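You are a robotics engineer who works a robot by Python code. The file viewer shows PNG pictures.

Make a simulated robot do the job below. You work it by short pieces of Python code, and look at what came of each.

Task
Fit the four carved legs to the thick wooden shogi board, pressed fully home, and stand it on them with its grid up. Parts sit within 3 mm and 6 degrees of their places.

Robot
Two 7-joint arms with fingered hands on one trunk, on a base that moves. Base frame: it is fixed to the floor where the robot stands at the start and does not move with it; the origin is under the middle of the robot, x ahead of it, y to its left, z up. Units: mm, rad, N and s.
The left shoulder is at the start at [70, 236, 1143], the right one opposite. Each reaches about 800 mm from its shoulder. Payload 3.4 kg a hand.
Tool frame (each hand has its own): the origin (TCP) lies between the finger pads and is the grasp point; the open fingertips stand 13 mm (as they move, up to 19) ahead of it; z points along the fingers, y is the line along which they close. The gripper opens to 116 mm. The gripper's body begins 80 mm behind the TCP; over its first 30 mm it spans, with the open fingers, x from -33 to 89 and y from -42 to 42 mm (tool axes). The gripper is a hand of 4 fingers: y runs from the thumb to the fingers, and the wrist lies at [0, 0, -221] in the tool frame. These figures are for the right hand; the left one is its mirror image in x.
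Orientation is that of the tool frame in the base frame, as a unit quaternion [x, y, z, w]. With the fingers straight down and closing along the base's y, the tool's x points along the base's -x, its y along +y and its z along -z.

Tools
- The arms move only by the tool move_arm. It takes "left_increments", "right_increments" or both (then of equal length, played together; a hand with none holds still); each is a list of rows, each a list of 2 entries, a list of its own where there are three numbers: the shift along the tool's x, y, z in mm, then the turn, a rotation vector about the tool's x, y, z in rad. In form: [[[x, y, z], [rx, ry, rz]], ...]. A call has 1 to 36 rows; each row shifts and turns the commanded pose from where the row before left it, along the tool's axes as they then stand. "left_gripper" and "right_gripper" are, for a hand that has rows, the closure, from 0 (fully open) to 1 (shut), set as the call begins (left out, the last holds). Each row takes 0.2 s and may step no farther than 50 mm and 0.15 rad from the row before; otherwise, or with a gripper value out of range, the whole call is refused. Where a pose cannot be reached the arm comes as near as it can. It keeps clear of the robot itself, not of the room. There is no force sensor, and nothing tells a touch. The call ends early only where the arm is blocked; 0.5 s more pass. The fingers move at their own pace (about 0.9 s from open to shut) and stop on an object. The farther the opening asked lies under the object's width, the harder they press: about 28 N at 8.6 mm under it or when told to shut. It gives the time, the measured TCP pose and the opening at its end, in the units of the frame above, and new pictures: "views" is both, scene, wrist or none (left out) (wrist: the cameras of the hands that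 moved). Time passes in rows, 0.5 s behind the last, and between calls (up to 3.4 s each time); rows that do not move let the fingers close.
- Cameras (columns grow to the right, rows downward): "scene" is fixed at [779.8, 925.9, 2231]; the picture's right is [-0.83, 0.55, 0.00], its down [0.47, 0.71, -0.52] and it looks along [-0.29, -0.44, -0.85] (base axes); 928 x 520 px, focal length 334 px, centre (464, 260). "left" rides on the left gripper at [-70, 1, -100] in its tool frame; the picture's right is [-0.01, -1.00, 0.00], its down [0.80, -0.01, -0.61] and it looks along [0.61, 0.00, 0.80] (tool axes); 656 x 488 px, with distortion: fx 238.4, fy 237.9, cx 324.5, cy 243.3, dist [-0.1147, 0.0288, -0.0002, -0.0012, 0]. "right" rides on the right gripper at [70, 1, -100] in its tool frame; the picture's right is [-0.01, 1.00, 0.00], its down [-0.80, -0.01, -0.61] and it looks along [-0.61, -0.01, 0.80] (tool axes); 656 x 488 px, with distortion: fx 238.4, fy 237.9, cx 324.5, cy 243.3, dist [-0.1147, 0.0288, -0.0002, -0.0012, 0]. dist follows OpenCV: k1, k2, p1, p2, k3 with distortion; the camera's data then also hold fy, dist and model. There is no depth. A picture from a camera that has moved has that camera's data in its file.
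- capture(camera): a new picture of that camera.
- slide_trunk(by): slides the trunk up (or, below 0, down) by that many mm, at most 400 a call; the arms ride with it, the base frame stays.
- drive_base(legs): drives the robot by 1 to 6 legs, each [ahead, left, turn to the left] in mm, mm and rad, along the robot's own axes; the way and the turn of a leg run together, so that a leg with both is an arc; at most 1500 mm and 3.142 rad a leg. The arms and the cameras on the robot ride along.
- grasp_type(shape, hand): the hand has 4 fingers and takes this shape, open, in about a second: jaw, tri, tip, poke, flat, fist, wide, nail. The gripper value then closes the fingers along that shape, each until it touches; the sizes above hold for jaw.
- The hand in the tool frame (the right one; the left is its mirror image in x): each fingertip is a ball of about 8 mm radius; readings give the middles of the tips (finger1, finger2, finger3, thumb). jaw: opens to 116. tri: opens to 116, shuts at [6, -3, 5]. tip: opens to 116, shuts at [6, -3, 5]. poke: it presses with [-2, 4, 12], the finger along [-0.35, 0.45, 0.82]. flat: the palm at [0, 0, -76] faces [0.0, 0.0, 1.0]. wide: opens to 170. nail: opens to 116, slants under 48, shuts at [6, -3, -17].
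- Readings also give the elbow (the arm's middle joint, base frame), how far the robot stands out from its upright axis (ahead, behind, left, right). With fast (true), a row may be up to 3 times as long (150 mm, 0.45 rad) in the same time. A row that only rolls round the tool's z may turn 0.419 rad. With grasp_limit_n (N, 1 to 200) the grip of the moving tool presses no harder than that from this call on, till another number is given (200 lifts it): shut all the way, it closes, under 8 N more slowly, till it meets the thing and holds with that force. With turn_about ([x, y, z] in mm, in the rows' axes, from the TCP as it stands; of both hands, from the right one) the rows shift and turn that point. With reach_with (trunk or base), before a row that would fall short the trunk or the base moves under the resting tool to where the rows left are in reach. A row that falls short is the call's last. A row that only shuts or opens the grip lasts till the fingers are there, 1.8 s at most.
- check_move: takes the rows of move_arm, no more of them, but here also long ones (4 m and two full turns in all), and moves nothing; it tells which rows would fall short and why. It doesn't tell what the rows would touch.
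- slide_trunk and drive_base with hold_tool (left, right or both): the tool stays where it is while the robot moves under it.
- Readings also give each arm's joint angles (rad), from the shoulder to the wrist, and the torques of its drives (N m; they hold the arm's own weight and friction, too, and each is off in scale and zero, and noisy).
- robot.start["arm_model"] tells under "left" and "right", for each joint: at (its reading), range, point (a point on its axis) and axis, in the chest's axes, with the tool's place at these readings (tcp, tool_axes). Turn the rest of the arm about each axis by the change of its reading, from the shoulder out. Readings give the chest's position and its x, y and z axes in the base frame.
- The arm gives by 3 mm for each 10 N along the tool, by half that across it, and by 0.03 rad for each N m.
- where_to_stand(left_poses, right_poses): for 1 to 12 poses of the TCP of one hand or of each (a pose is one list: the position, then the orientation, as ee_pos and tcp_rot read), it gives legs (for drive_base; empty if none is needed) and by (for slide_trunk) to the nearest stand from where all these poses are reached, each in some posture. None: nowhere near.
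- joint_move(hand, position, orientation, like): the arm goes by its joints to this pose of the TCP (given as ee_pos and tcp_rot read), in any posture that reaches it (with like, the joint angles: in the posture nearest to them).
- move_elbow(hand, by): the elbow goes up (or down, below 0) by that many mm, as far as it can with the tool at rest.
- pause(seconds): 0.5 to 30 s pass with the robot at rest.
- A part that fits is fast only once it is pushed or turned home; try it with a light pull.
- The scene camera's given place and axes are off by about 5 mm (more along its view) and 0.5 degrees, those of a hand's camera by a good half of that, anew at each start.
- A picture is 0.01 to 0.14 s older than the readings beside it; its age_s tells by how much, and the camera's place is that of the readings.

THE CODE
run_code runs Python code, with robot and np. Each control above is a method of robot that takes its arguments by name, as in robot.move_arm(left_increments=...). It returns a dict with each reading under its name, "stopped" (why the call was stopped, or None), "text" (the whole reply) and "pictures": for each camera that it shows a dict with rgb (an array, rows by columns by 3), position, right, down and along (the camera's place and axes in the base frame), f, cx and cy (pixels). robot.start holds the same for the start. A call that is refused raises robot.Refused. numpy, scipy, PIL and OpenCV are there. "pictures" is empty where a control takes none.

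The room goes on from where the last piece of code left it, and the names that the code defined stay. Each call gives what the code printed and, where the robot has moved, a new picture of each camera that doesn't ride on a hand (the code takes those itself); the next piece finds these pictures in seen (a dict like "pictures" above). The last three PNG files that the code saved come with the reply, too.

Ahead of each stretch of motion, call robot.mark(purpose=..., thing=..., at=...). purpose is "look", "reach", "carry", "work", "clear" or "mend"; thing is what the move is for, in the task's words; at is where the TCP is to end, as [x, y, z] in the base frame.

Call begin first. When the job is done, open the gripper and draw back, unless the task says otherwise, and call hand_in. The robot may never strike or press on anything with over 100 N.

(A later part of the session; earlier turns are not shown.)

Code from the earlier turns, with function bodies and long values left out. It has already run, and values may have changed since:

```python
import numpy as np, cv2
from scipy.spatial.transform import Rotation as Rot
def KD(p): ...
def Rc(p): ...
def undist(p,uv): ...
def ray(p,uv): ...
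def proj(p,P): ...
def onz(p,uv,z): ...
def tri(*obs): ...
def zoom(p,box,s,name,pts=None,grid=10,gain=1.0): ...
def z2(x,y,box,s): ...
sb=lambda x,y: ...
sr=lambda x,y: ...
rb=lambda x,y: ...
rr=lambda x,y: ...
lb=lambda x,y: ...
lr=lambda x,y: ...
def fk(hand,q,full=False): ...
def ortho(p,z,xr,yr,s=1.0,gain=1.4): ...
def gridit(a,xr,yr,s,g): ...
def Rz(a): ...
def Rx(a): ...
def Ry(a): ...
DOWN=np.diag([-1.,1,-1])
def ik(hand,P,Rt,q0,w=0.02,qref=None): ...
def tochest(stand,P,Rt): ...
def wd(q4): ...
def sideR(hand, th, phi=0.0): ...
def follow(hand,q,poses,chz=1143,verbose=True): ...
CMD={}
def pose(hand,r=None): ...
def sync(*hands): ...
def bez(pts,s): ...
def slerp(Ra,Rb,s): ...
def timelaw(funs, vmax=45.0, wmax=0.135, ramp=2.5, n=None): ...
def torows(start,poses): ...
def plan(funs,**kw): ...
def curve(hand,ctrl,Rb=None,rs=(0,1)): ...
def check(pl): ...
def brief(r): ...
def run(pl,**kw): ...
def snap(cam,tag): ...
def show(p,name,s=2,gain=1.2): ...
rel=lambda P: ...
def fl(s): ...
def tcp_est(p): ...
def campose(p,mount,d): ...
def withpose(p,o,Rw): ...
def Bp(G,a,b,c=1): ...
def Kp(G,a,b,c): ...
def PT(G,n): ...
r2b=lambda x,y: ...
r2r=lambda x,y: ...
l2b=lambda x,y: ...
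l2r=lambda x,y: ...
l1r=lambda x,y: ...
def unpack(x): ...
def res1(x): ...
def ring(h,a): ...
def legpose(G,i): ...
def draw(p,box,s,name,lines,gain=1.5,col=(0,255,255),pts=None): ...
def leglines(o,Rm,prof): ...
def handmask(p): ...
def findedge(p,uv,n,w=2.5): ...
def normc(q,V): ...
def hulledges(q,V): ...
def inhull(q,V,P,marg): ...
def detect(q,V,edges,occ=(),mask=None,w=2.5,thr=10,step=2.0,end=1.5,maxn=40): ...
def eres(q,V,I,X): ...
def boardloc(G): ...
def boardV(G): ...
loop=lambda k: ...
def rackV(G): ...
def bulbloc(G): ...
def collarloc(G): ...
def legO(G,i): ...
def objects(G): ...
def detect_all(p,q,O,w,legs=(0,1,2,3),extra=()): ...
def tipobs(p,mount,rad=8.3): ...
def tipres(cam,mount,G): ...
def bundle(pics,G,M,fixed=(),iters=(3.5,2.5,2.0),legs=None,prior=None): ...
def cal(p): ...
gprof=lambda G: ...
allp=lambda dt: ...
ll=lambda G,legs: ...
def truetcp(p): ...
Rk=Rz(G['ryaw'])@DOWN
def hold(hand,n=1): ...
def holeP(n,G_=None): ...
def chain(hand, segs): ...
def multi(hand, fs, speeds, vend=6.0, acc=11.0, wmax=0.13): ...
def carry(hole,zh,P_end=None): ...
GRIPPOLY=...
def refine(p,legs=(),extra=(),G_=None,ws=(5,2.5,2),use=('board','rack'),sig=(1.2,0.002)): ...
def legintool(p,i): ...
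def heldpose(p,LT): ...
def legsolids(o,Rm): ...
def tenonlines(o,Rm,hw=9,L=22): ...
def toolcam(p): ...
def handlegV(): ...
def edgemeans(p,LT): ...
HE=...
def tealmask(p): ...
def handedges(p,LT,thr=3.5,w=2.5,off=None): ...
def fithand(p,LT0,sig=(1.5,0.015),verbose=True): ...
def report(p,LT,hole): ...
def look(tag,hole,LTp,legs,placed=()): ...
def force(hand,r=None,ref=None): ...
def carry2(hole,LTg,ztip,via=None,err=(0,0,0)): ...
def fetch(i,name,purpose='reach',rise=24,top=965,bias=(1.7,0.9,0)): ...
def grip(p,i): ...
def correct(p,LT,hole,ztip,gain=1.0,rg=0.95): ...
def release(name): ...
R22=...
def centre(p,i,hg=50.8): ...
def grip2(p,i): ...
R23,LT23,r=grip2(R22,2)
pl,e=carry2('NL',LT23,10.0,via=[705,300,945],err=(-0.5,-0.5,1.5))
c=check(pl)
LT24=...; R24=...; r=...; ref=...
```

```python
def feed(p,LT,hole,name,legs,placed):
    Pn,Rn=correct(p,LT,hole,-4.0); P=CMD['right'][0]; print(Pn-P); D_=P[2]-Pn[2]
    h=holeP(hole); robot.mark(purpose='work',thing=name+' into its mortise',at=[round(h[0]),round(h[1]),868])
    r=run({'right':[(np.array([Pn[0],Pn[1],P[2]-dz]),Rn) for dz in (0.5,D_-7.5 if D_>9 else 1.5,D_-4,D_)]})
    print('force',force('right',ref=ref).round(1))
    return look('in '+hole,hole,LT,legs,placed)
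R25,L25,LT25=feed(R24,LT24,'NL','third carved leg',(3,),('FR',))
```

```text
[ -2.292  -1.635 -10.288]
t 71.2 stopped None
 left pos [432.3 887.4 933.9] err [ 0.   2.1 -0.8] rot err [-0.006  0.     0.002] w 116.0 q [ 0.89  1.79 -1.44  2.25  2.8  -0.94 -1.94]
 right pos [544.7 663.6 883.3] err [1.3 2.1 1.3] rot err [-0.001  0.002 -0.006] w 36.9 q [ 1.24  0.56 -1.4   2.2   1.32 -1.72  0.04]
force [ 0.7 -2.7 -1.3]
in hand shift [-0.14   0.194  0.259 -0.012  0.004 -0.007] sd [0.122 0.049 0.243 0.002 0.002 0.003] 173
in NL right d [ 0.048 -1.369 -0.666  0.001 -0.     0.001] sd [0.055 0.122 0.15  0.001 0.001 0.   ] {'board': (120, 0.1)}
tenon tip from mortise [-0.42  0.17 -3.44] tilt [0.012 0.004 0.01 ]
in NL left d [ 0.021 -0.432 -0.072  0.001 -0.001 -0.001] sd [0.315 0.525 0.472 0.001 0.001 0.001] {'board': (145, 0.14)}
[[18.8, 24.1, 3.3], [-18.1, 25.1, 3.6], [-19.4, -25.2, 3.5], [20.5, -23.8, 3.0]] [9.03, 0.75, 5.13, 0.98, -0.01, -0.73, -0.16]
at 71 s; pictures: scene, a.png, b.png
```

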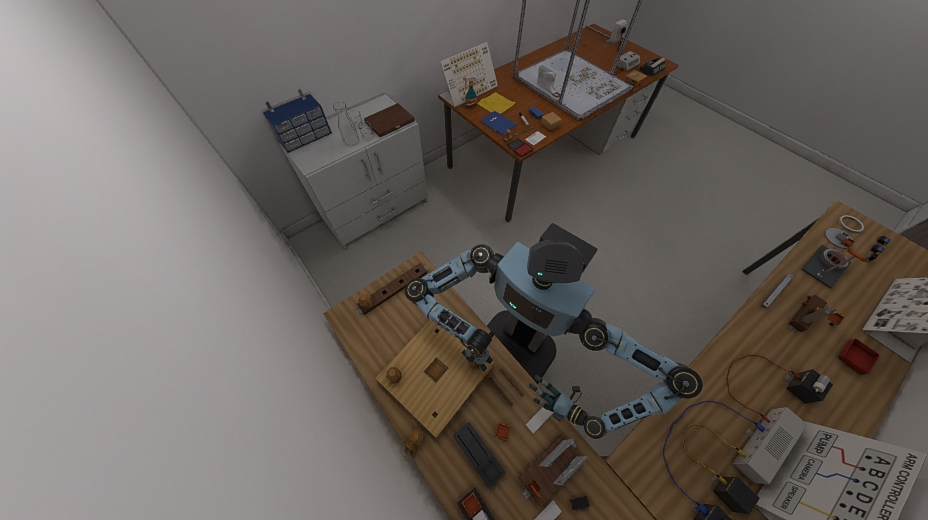

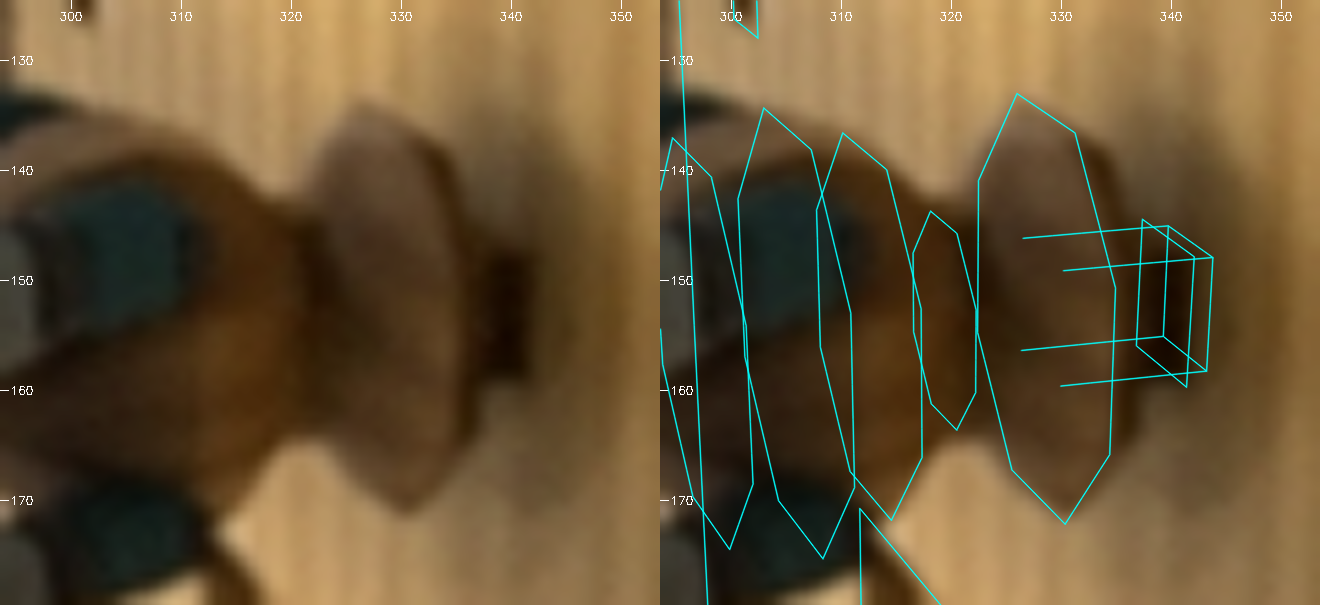

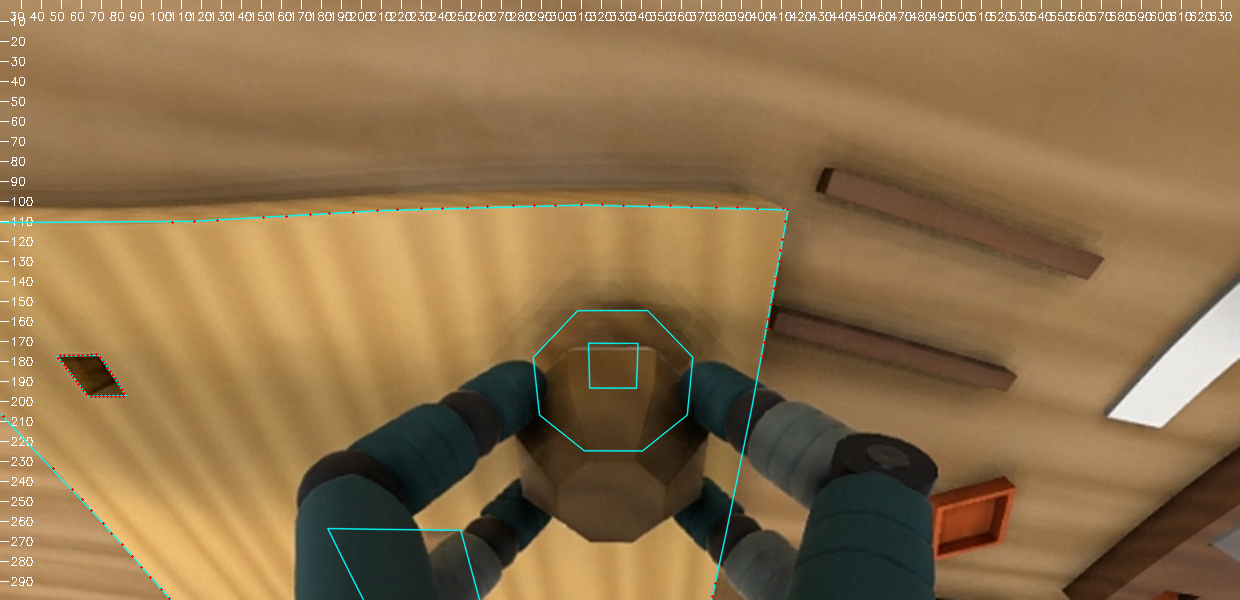

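```python
def press(p,LT,hole,legs,placed,over=14,side=(0,0)):
    tip,rv=report(p,LT,hole); P,Rm=CMD['right']; D_=tip[2]+16+over
    r=run({'right':[(P+[side[0],side[1],-dz],Rm) for dz in np.array([3,7,11,15,19,23,26,28])/28*D_]})
    print('force',force('right',ref=ref).round(1))
    return look('press '+hole,hole,LT,legs,placed)
def pull(p,LT,hole,legs,placed,extra=2.0):
    P,Rm=CMD['right']; D_=truetcp(p)[0][2]-P[2]+extra
    r=run({'right':[(P+[0,0,dz],Rm) for dz in np.array([5,11,16,18.5])/18.5*D_]})
    print('force',force('right',ref=ref).round(1))
    return look('pull '+hole,hole,LT,legs,placed)
R26,L26,LT26=press(R25,LT25,'NL',(3,),('FR',),side=(0,0.6))
if report(R26,LT26,'NL')[0][2]<-15.2:
    R27,L27,LT27=pull(R26,LT26,'NL',(3,),('FR',))
```

```text
tenon tip from mortise [-0.42  0.17 -3.44] tilt [0.012 0.004 0.01 ]
t 73.2 stopped None
 left pos [431.2 885.9 935. ] err [-1.1  0.6  0.3] rot err [-0.001  0.002  0.003] w 116.0 q [ 0.89  1.78 -1.44  2.25  2.8  -0.94 -1.94]
 right pos [544.2 663.3 869.1] err [ 0.8  1.2 13.7] rot err [-0.004 -0.005  0.001] w 37.8 q [ 1.22  0.56 -1.43  2.18  1.28 -1.7   0.02]
force [ -3.9   0.8 -36. ]
in hand shift [-0.166 -0.156 -0.327  0.01   0.011  0.001] sd [0.121 0.056 0.207 0.002 0.002 0.003] 163
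press NL right d [ 0.093  0.335  0.521  0.002  0.001 -0.   ] sd [0.047 0.104 0.14  0.001 0.    0.   ] {'board': (126, 0.09)}
tenon tip from mortise [ -0.01   0.29 -16.97] tilt [-0.002  0.011  0.014]
press NL left d [-0.343  0.043 -0.409  0.001 -0.002 -0.   ] sd [0.379 0.584 0.49  0.001 0.001 0.001] {'board': (116, 0.13)}
[[18.8, 24.1, 3.3], [-18.8, 23.2, 4.4], [-19.0, -25.7, 4.2], [20.5, -23.8, 3.0]] [-1.05, 1.02, -4.55, -0.55, 0.64, 0.51, 0.01]
tenon tip from mortise [ -0.01   0.29 -16.97] tilt [-0.002  0.011  0.014]
t 74.2 stopped None
 left pos [433.2 886.5 934.3] err [ 0.9  1.2 -0.4] rot err [-0.001  0.002  0.003] w 116.0 q [ 0.89  1.79 -1.44  2.26  2.8  -0.94 -1.94]
 right pos [544.4 663.2 870.1] err [ 1.   1.1 -0.1] rot err [-0.003  0.002  0.001] w 37.3 q [ 1.22  0.56 -1.42  2.19  1.29 -1.71  0.02]
force [ 1.3 -4.6  1.9]
in hand shift [ 0.115  0.262  1.217 -0.01   0.008  0.003] sd [0.13  0.058 0.232 0.002 0.002 0.003] 166
pull NL right d [-0.255 -0.391  0.343 -0.001  0.001  0.   ] sd [0.048 0.107 0.142 0.001 0.    0.   ] {'board': (125, 0.13)}
tenon tip from mortise [ -0.9    0.84 -17.16] tilt [0.009 0.025 0.012]
pull NL left d [-1.233 -0.    -0.685  0.001 -0.002 -0.   ] sd [0.347 0.559 0.499 0.001 0.001 0.001] {'board': (123, 0.16)}
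[[19.0, 25.5, 4.5], [-18.8, 23.2, 4.4], [-19.0, -25.5, 3.9], [20.5, -23.8, 3.0]] [10.01, 1.46, 5.58, 1.29, -0.14, -0.85, 0.11]
at 74 s; pictures: scene, a.png, b.png
```

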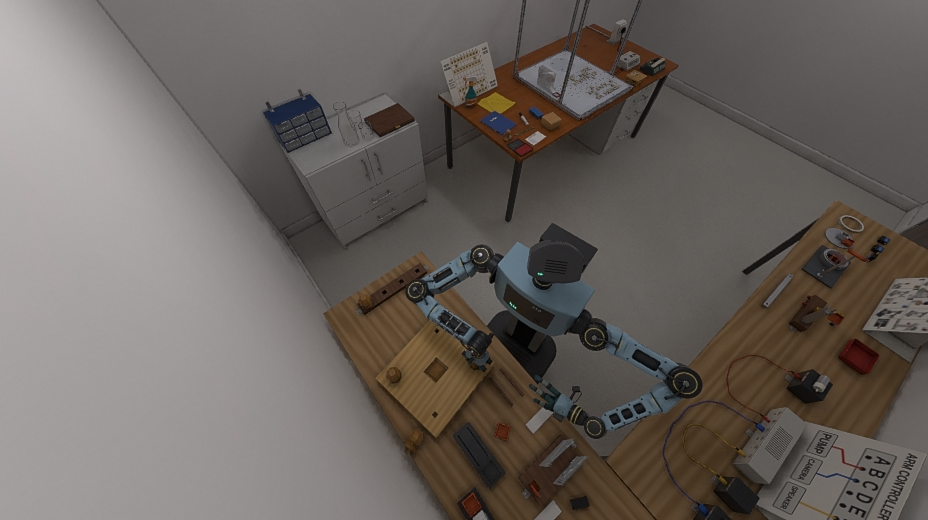

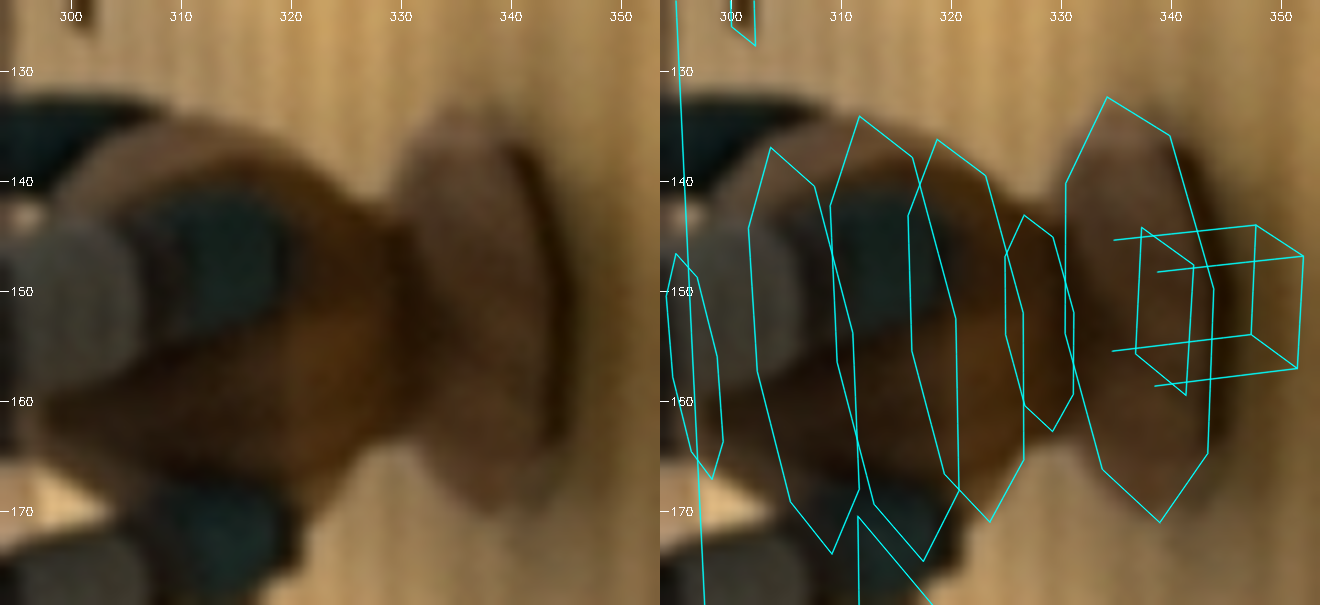

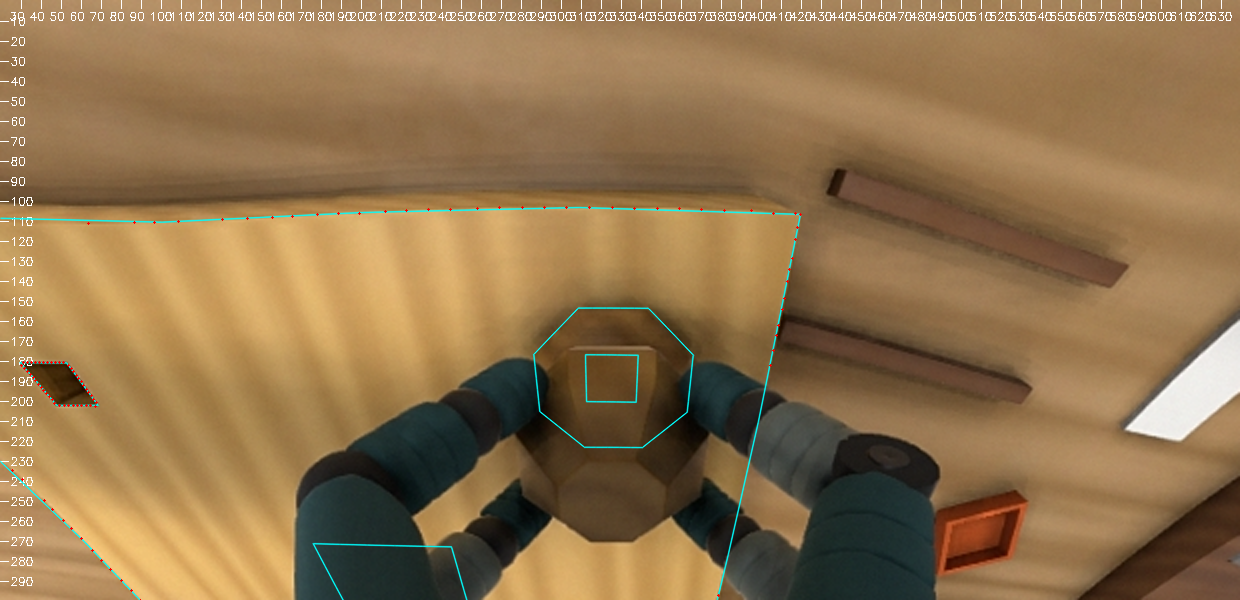

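```python
P,Rm=CMD['right']
r=run({'right':[(P+[0,0.5,2.0],Rm)]})
print('force',force('right',ref=ref).round(1))
R28,L28,LT28=look('pull NL','NL',LT27,(3,),('FR',))
```

```text
t 74.7 stopped None
 left pos [433.4 886.6 934.4] err [ 1.1  1.3 -0.3] rot err [-0.001  0.002  0.003] w 116.0 q [ 0.89  1.79 -1.44  2.26  2.8  -0.94 -1.94]
 right pos [544.4 663.2 870.3] err [ 1.   0.6 -1.9] rot err [-0.003  0.002  0.001] w 37.2 q [ 1.22  0.56 -1.42  2.19  1.29 -1.71  0.02]
force [ 0.9 -6.6 10. ]
in hand shift [ 0.054  0.125  0.081 -0.004 -0.    -0.001] sd [0.123 0.058 0.216 0.002 0.002 0.003] 170
pull NL right d [-0.238 -0.417  0.311 -0.     0.001 -0.   ] sd [0.048 0.109 0.144 0.001 0.    0.   ] {'board': (125, 0.12)}
tenon tip from mortise [ -0.96   1.14 -17.08] tilt [0.012 0.025 0.013]
pull NL left d [-1.163  0.071 -0.758  0.    -0.002 -0.001] sd [0.367 0.57  0.503 0.001 0.001 0.001] {'board': (116, 0.17)}
[[19.0, 25.5, 4.5], [-18.8, 23.2, 4.4], [-19.0, -25.5, 3.9], [20.4, -22.6, 3.1]] [11.95, 1.42, 7.26, 2.21, 0.0, -1.12, 0.01]
at 75 s; pictures: scene, a.png, b.png
```

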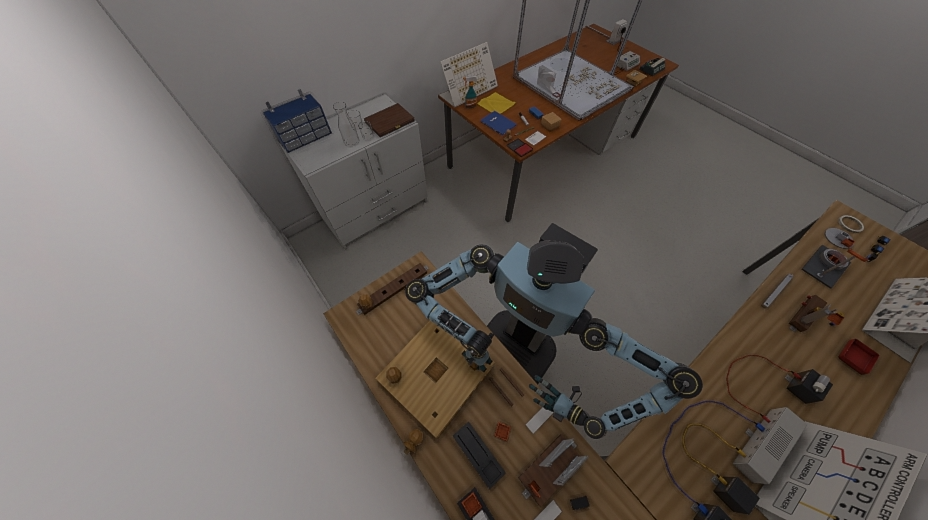

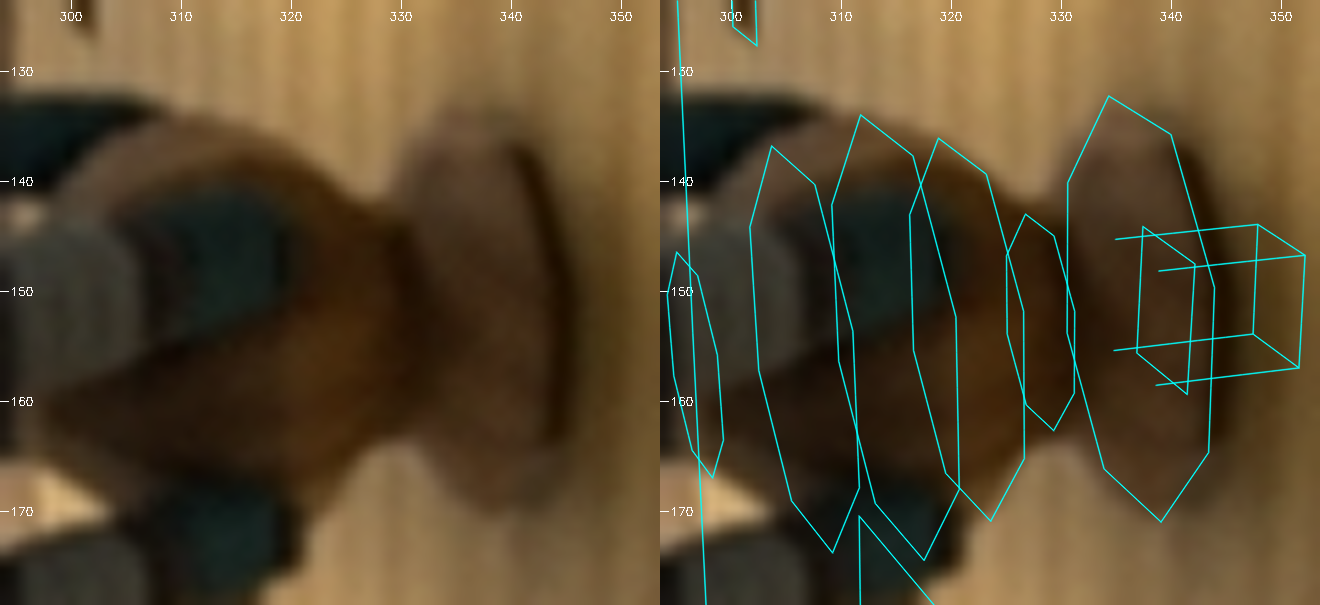

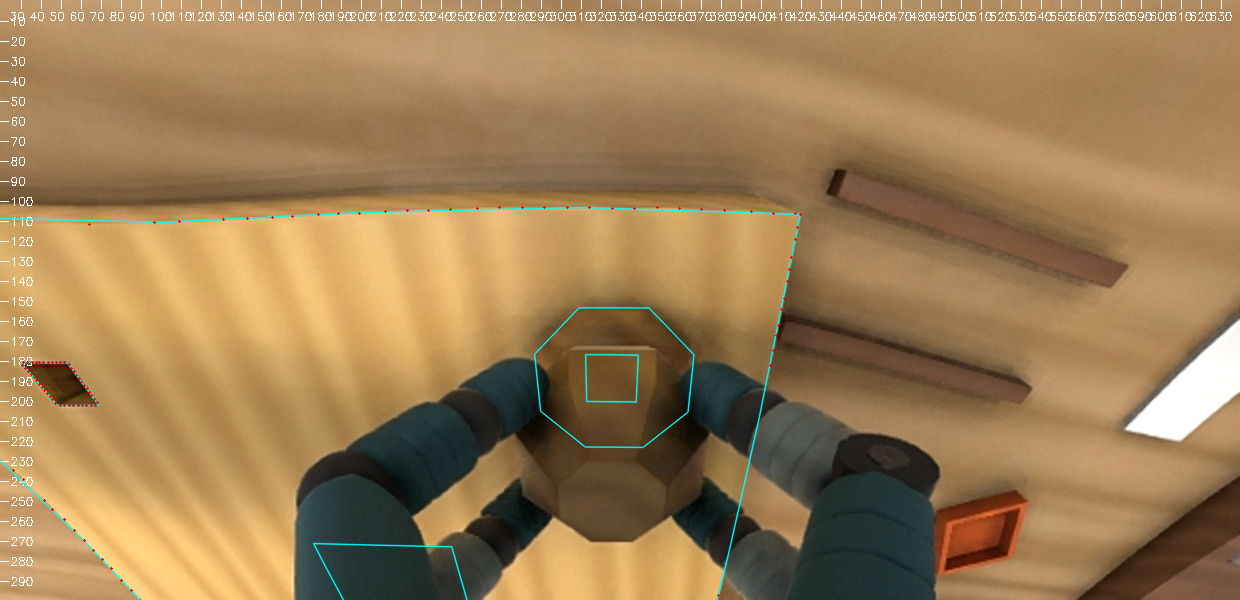

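```python
r=release('third carved leg')
HG=50.8
if r['right_width']>70:
    R29=fetch(3,'fourth carved leg',rise=26,top=950,bias=(2.2,2.0,0))
    L29=snap('left','after NL'); zoom(L29,(245,60,375,320),5,'b.png',gain=1.6)
```

```text
t 75.8 stopped None
 left pos [433.3 886.  934.4] err [ 1.   0.7 -0.3] rot err [-0.001  0.001  0.002] w 116.0 q [ 0.89  1.79 -1.44  2.25  2.8  -0.94 -1.94]
 right pos [544.8 664.  871.6] err [1.4 1.4 2.4] rot err [-0.005 -0.001 -0.006] w 80.5 q [ 1.22  0.56 -1.42  2.19  1.29 -1.71  0.03]
[[19.7, 49.0, 4.0], [-18.2, 49.6, 3.6], [-18.5, -48.3, 3.8], [17.6, -49.2, 4.0]]
[[543. 543. 549. 563. 582. 603. 624. 645. 666. 687. 708. 729. 749. 770. 790. 803. 809. 809. 809.]
 [663. 663. 651. 624. 587. 547. 506. 466. 425. 385. 344. 304. 264. 224. 186. 159. 149. 149. 149.]
 [879. 894. 909. 919. 926. 931. 934. 936. 936. 935. 932. 928. 922. 913. 900. 882. 861. 843. 834.]]
every row is in reach
right fingertips at the last pose, as now bent (base frame): [[784.0, 196.0, 831.0], [822.0, 200.0, 831.0], [829.0, 102.0, 832.0], [792.0, 99.0, 832.0]]
t 80.9 stopped None
 left pos [432.4 885.7 934.6] err [ 0.1  0.4 -0.1] rot err [-0.001  0.001  0.002] w 116.0 q [ 0.89  1.78 -1.44  2.25  2.8  -0.94 -1.95]
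 right pos [806.7 148.  835.8] err [-1.9 -1.2  2. ] rot err [ 0.002  0.002 -0.002] w 79.8 q [ 1.09  1.36 -1.25  1.03  1.57 -1.39 -1.69]
at L3 open right d [-0.29  -0.834  0.164 -0.001  0.001 -0.001] sd [0.096 0.044 0.126 0.001 0.002 0.001] {'board': (20, 0.04), 'bulb3': (96, 0.24), 'col3': (55, 0.08)}
leg in tool [ 0.104 -0.114 52.722] [ 0.001 -0.002 -0.002]
at 81 s; pictures: scene, a.png, b.png
```

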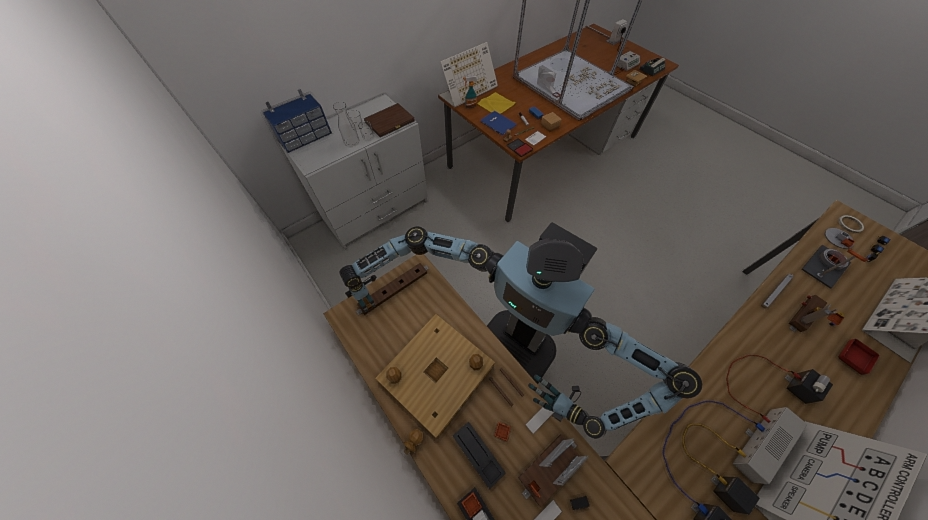

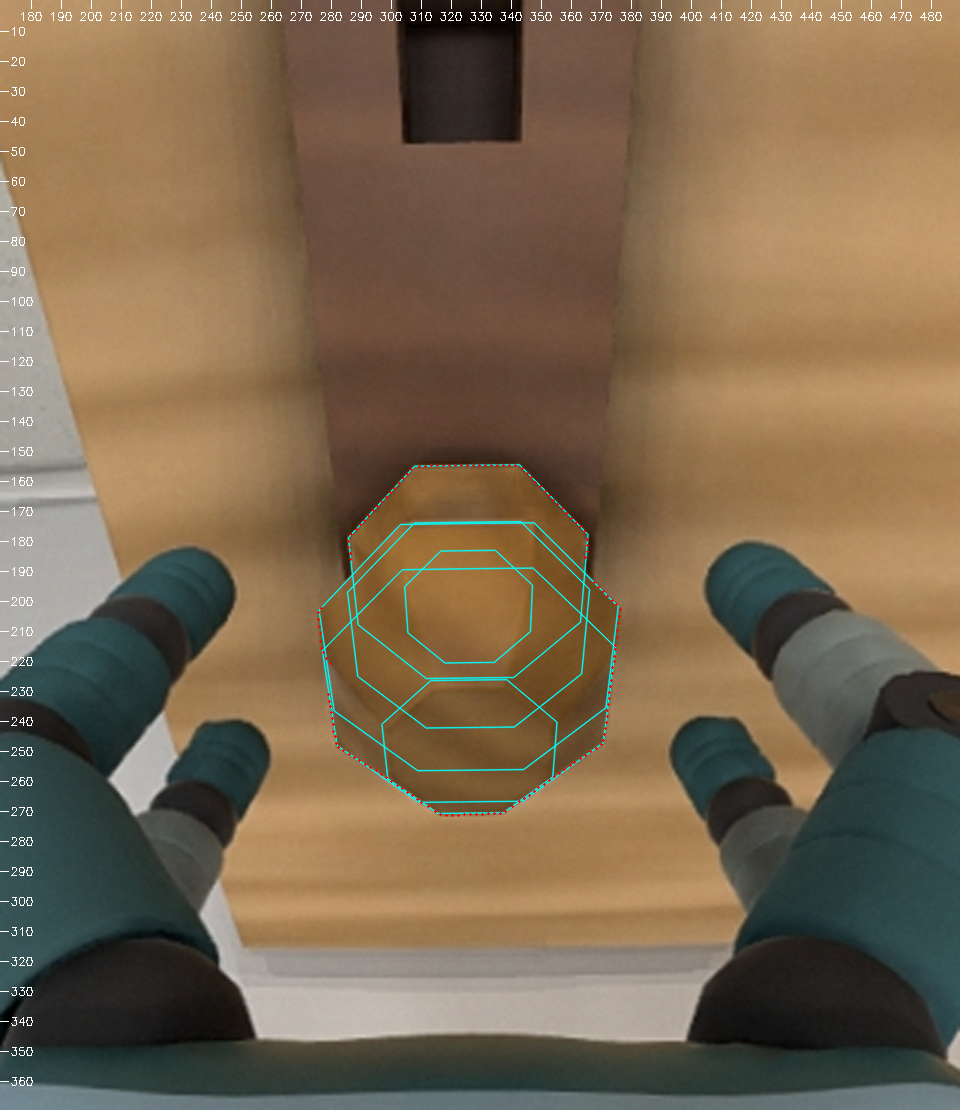

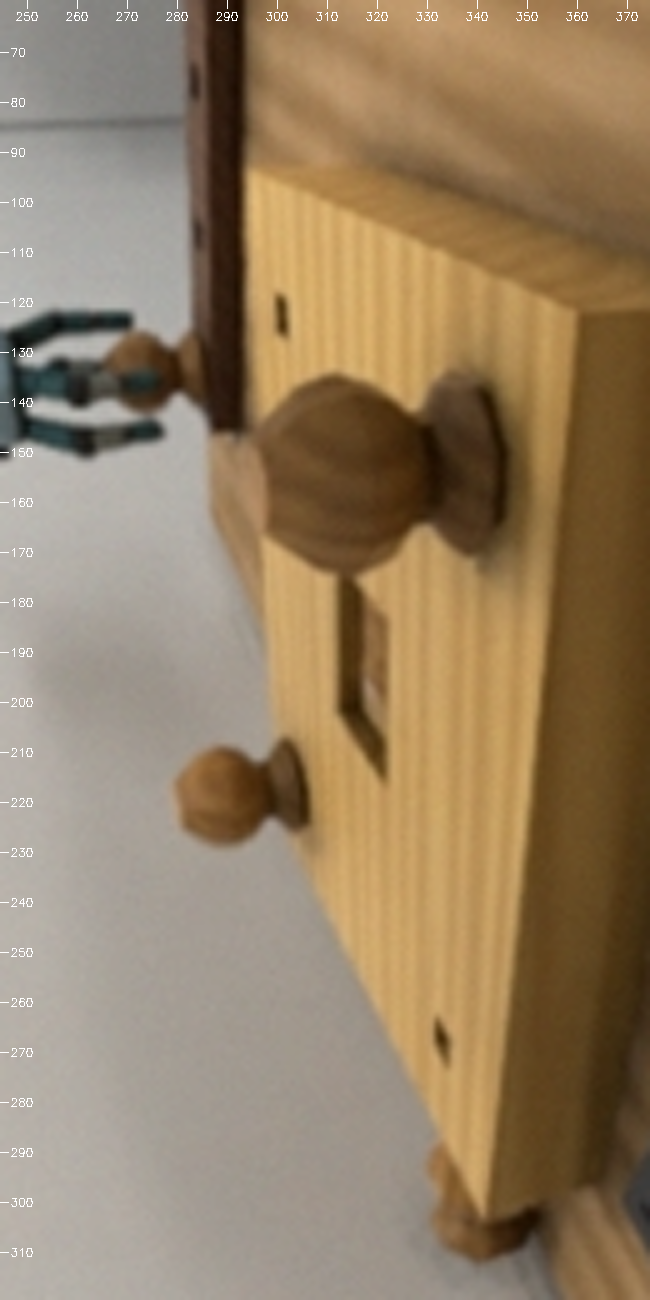

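```python
R30,LT30,r=grip2(R29,3)
if 34<r['right_width']<41:
    pl,e=carry2('NR',LT30,11.0,via=[770,240,940],err=(-0.5,-0.5,0)); print(np.array([p for p,_ in pl['right']]).round().T)
    c=check(pl)
    if 'every row is in reach' in c['text']:
        robot.mark(purpose='carry',thing='fourth carved leg',at=[round(e[0]),round(e[1]),867])
        r=run(pl); ref=r
        R31,L31,LT31=look('hover NR','NR',LT30,(),placed=('FR','NL'))
```

```text
t 83.0 stopped None
 left pos [432.3 885.7 934.6] err [ 0.   0.4 -0.1] rot err [-0.001  0.001  0.002] w 116.0 q [ 0.89  1.78 -1.44  2.25  2.8  -0.94 -1.95]
 right pos [806.8 149.  834.2] err [-1.7 -0.1  2.3] rot err [ 0.003  0.004 -0.003] w 39.2 q [ 1.09  1.36 -1.25  1.03  1.57 -1.39 -1.69]
[[19.7, 27.1, 4.0], [-19.1, 25.7, 4.0], [-18.8, -25.3, 3.8], [19.9, -24.6, 2.8]]
in hand shift [ 0. -0. -0. -0.  0.  0.] sd [0.102 0.045 0.181 0.002 0.002 0.003] 184
leg in tool [ 0.248 -0.21  50.572] [ 0.003 -0.003  0.01 ]
[[808. 808. 808. 806. 796. 777. 754. 730. 706. 681. 656. 634. 618. 609. 608.]
 [149. 149. 149. 155. 174. 207. 243. 279. 315. 351. 386. 416. 438. 450. 452.]
 [840. 852. 865. 886. 909. 924. 932. 934. 935. 933. 928. 922. 913. 902. 894.]]
every row is in reach
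right fingertips at the last pose, as now bent (base frame): [[581.0, 473.0, 891.0], [618.0, 483.0, 891.0], [633.0, 433.0, 891.0], [595.0, 423.0, 892.0]]
t 87.5 stopped None
 left pos [433.1 885.  934.2] err [ 0.8 -0.3 -0.5] rot err [-0.001  0.001  0.002] w 116.0 q [ 0.89  1.78 -1.44  2.25  2.8  -0.94 -1.95]
 right pos [605.3 451.9 895.4] err [-2.4 -0.   1.4] rot err [-0.003  0.    -0.007] w 38.4 q [ 1.05  1.47 -1.15  2.43  1.47 -1.55 -0.6 ]
in hand shift [-0.843 -0.234  0.93   0.001  0.012 -0.011] sd [0.112 0.045 0.212 0.002 0.002 0.003] 180
hover NR right d [ 0.596  0.223  0.365 -0.     0.001  0.   ] sd [0.125 0.221 0.33  0.001 0.001 0.   ] {'board': (69, 0.09)}
tenon tip from mortise [-0.12 -0.52 10.68] tilt [-0.005  0.012  0.002]
hover NR left d [ 0.371 -0.033 -0.39   0.    -0.001 -0.   ] sd [0.298 0.541 0.439 0.001 0.001 0.001] {'board': (161, 0.14)}
[[18.8, 25.0, 4.9], [-19.1, 24.5, 3.5], [-18.8, -25.3, 3.8], [19.9, -24.6, 2.8]] [5.3, 3.67, 5.31, 0.59, -0.02, -0.06, -0.14]
at 88 s; pictures: scene, a.png, b.png
```

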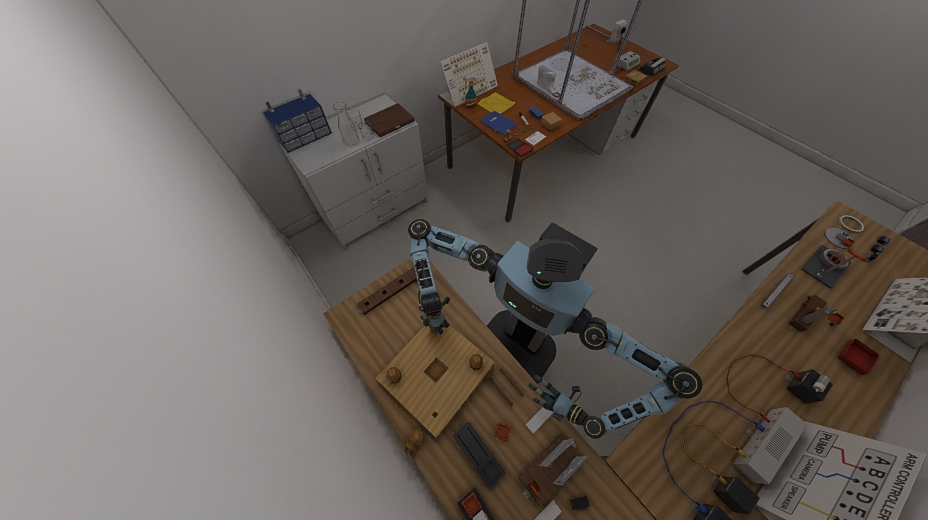

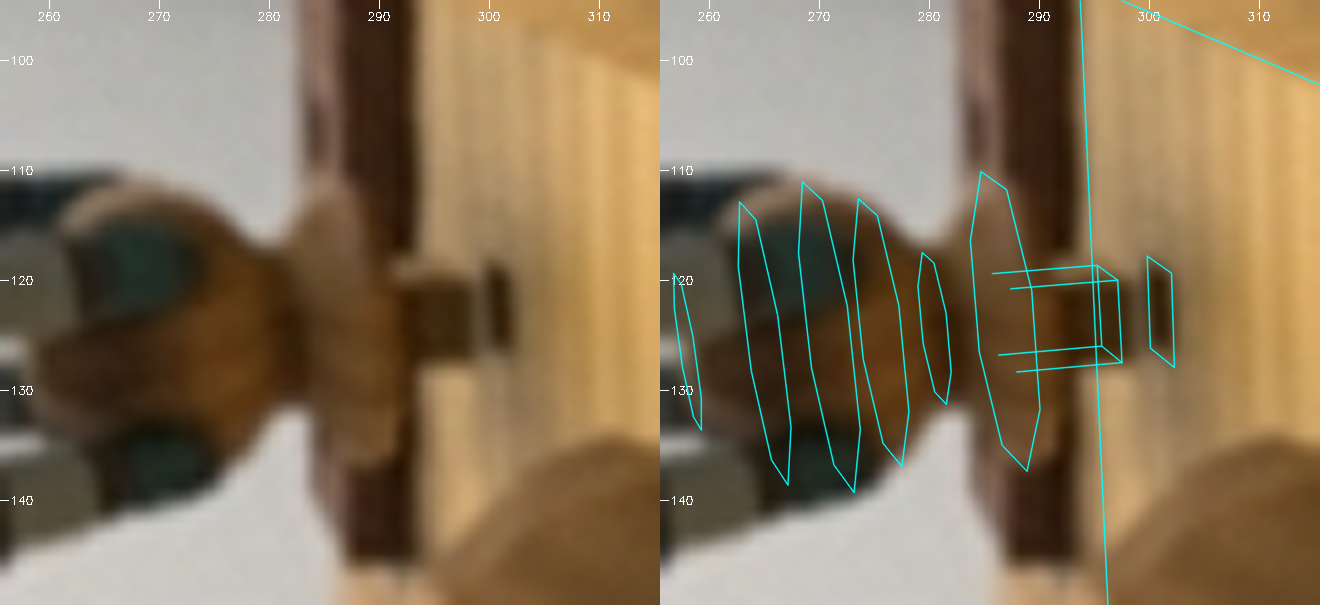

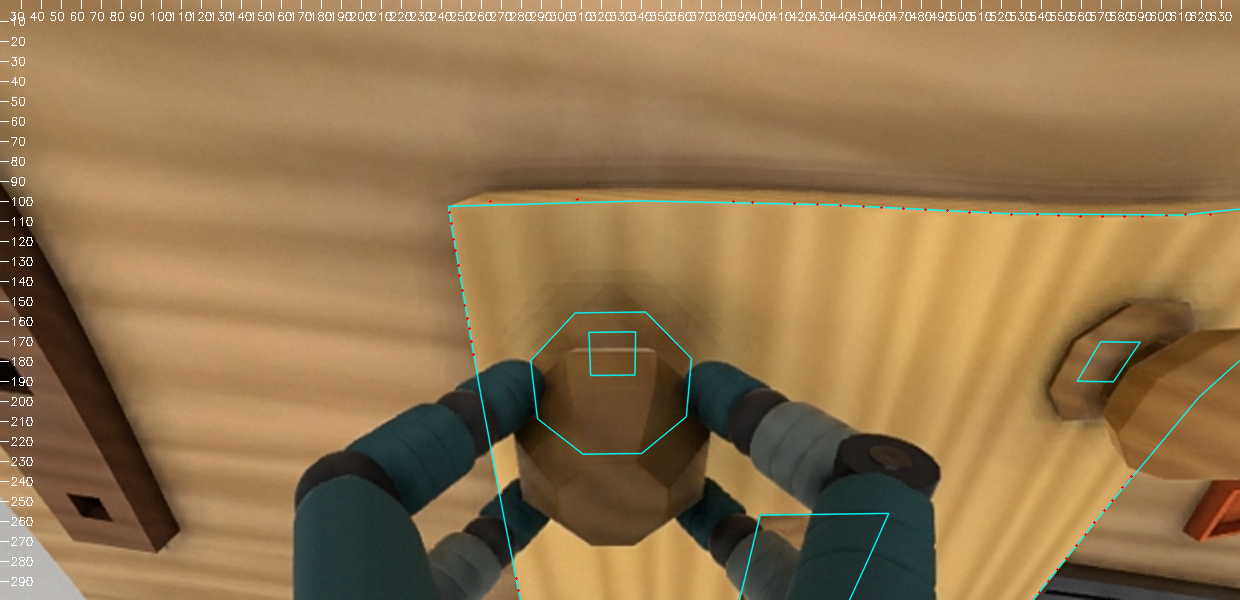

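```python
R32,L32,LT32=feed(R31,LT31,'NR','fourth carved leg',(),('FR','NL'))
tip,rv=report(R32,LT32,'NR')
if tip[2]<-2.0 and abs(force('right',ref=ref)[2])<6 and np.abs(tip[:2]).max()<1.3:
    R33,L33,LT33=press(R32,LT32,'NR',(),('FR','NL'),over=13)
```

```text
[ -0.674  -0.011 -14.681]
t 89.0 stopped None
 left pos [433.1 885.  934.2] err [ 0.8 -0.3 -0.5] rot err [-0.001  0.001  0.002] w 116.0 q [ 0.89  1.78 -1.44  2.25  2.8  -0.94 -1.95]
 right pos [605.9 452.2 878.7] err [-1.1  0.3 -0.7] rot err [-0.003  0.007 -0.003] w 38.4 q [ 1.01  1.47 -1.17  2.42  1.42 -1.5  -0.6 ]
force [-1.3  0.1  0.1]
in hand shift [-0.036 -0.055  0.261 -0.001 -0.001 -0.001] sd [0.12  0.048 0.202 0.002 0.002 0.003] 172
in NR right d [ 0.82  -0.829  0.213 -0.001  0.    -0.   ] sd [0.104 0.132 0.225 0.001 0.001 0.001] {'board': (74, 0.11)}
tenon tip from mortise [-0.08 -0.16 -5.5 ] tilt [0.002 0.005 0.003]
in NR left d [ 0.406  0.087 -0.518 -0.    -0.001 -0.   ] sd [0.309 0.551 0.439 0.001 0.001 0.001] {'board': (146, 0.14)}
[[18.8, 25.0, 4.9], [-19.1, 24.5, 3.5], [-18.8, -25.3, 3.8], [19.9, -24.6, 2.8]] [5.27, 3.59, 4.74, 1.14, 0.03, -0.08, -0.07]
tenon tip from mortise [-0.08 -0.16 -5.5 ] tilt [0.002 0.005 0.003]
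tenon tip from mortise [-0.08 -0.16 -5.5 ] tilt [0.002 0.005 0.003]
t 90.9 stopped None
 left pos [431.1 887.8 934.1] err [-1.2  2.5 -0.6] rot err [-0.003  0.001  0.002] w 116.0 q [ 0.89  1.78 -1.45  2.24  2.8  -0.94 -1.95]
 right pos [607.  452.4 868.3] err [-0.   0.5 12.4] rot err [-0.008  0.    -0.001] w 38.7 q [ 0.99  1.45 -1.19  2.41  1.37 -1.48 -0.6 ]
force [ -1.3   4.8 -30.1]
in hand shift [ 0.536 -0.326 -0.873  0.003 -0.005  0.006] sd [0.101 0.049 0.168 0.003 0.002 0.003] 182
press NR right d [ 0.003 -0.319 -0.07  -0.001  0.001  0.001] sd [0.088 0.103 0.184 0.001 0.001 0.   ] {'board': (77, 0.07)}
tenon tip from mortise [  0.48  -0.26 -15.74] tilt [-0.007 -0.004  0.   ]
press NR left d [-0.327 -0.948 -0.206 -0.    -0.002 -0.001] sd [0.323 0.568 0.454 0.001 0.001 0.001] {'board': (138, 0.12)}
[[18.8, 25.0, 4.9], [-19.1, 24.5, 3.5], [-18.8, -25.3, 3.8], [19.7, -24.0, 3.4]] [-2.44, 1.36, -2.09, 0.28, 0.5, 1.03, -0.06]
at 91 s; pictures: scene, a.png, b.png
```

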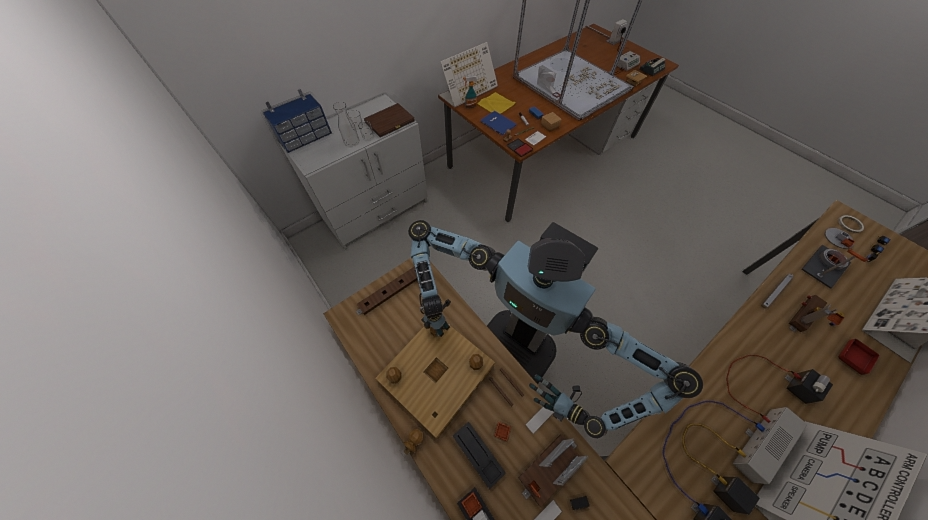

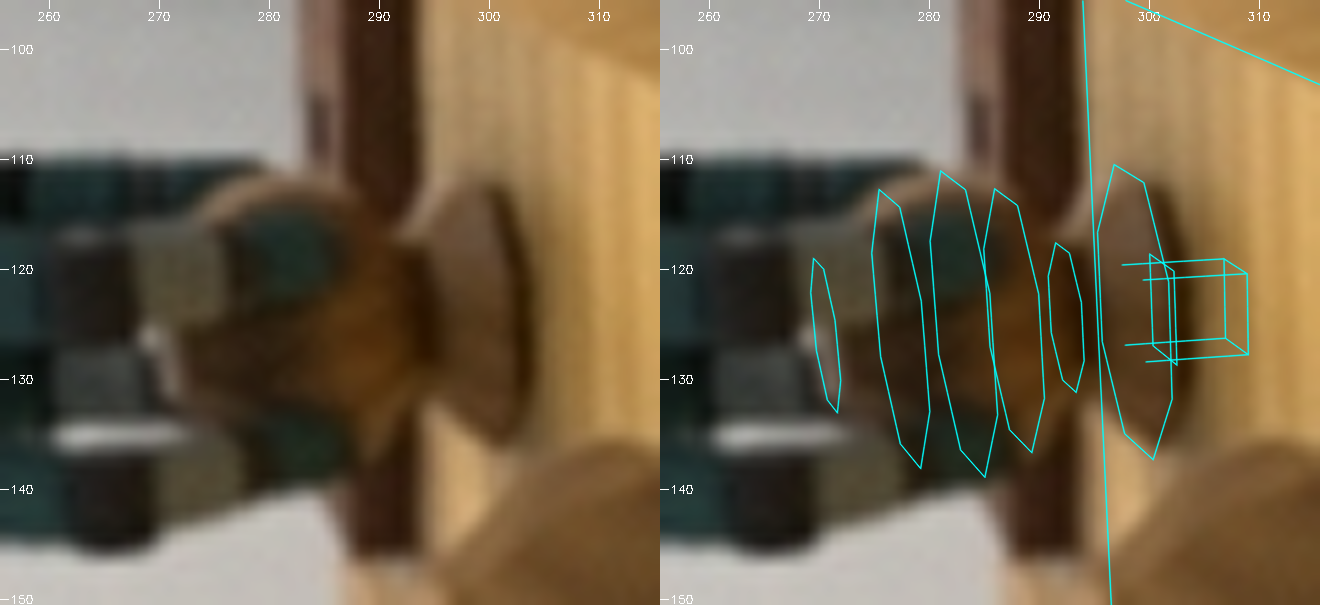

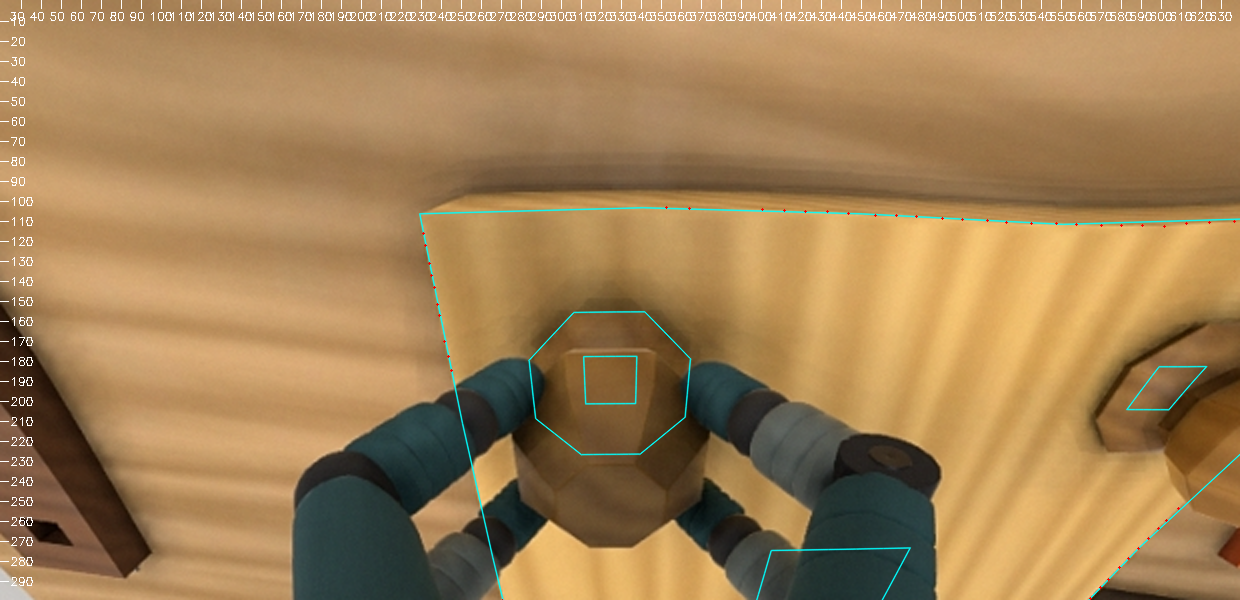

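```python
R34,L34,LT34=pull(R33,LT33,'NR',(),('FR','NL'),extra=3.0)
if report(R34,LT34,'NR')[0][2]<-15.0:
    r=release('fourth carved leg')
R35=snap('right','NR released'); S35=snap('scene','three in')
show(R35,'a.png'); zoom(S35,(385,405,460,475),12,'b.png',gain=1.7)
```

```text
t 92.0 stopped None
 left pos [433.6 886.  934.8] err [1.3 0.7 0.1] rot err [-0.     0.001  0.002] w 116.0 q [ 0.89  1.78 -1.44  2.25  2.8  -0.94 -1.95]
 right pos [607.5 451.9 868.3] err [ 0.5  0.  -2.3] rot err [-0.005  0.007  0.001] w 38.3 q [ 0.99  1.46 -1.18  2.42  1.39 -1.48 -0.6 ]
force [-0.1 -2.4  6.4]
in hand shift [ 0.053  0.219  0.926  0.001 -0.009  0.004] sd [0.101 0.047 0.177 0.002 0.002 0.003] 185
pull NR right d [-0.526 -0.854  1.12  -0.001  0.001  0.001] sd [0.086 0.105 0.189 0.001 0.001 0.   ] {'board': (80, 0.09)}
tenon tip from mortise [  0.64  -0.18 -15.76] tilt [-0.004 -0.007 -0.003]
pull NR left d [-0.479  0.117  0.216 -0.001 -0.001  0.001] sd [0.336 0.583 0.475 0.001 0.001 0.001] {'board': (132, 0.15)}
[[18.8, 25.0, 4.9], [-19.1, 24.5, 3.5], [-18.8, -25.3, 3.8], [19.7, -24.0, 3.4]] [6.77, 4.86, 6.5, 0.81, -0.39, -0.27, 0.06]
tenon tip from mortise [  0.64  -0.18 -15.76] tilt [-0.004 -0.007 -0.003]
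t 93.2 stopped None
 left pos [433.2 885.8 934.8] err [0.9 0.5 0.1] rot err [-0.     0.001  0.002] w 116.0 q [ 0.89  1.78 -1.44  2.25  2.8  -0.94 -1.95]
 right pos [605.4 452.5 868.4] err [-1.6  0.6  0.8] rot err [-0.005  0.005 -0.005] w 81.2 q [ 0.98  1.46 -1.18  2.42  1.38 -1.48 -0.6 ]
[[18.9, 48.7, 3.8], [-19.2, 50.3, 5.5], [-18.4, -49.4, 5.1], [18.5, -48.6, 3.2]]
at 93 s; pictures: scene, a.png, b.png
```

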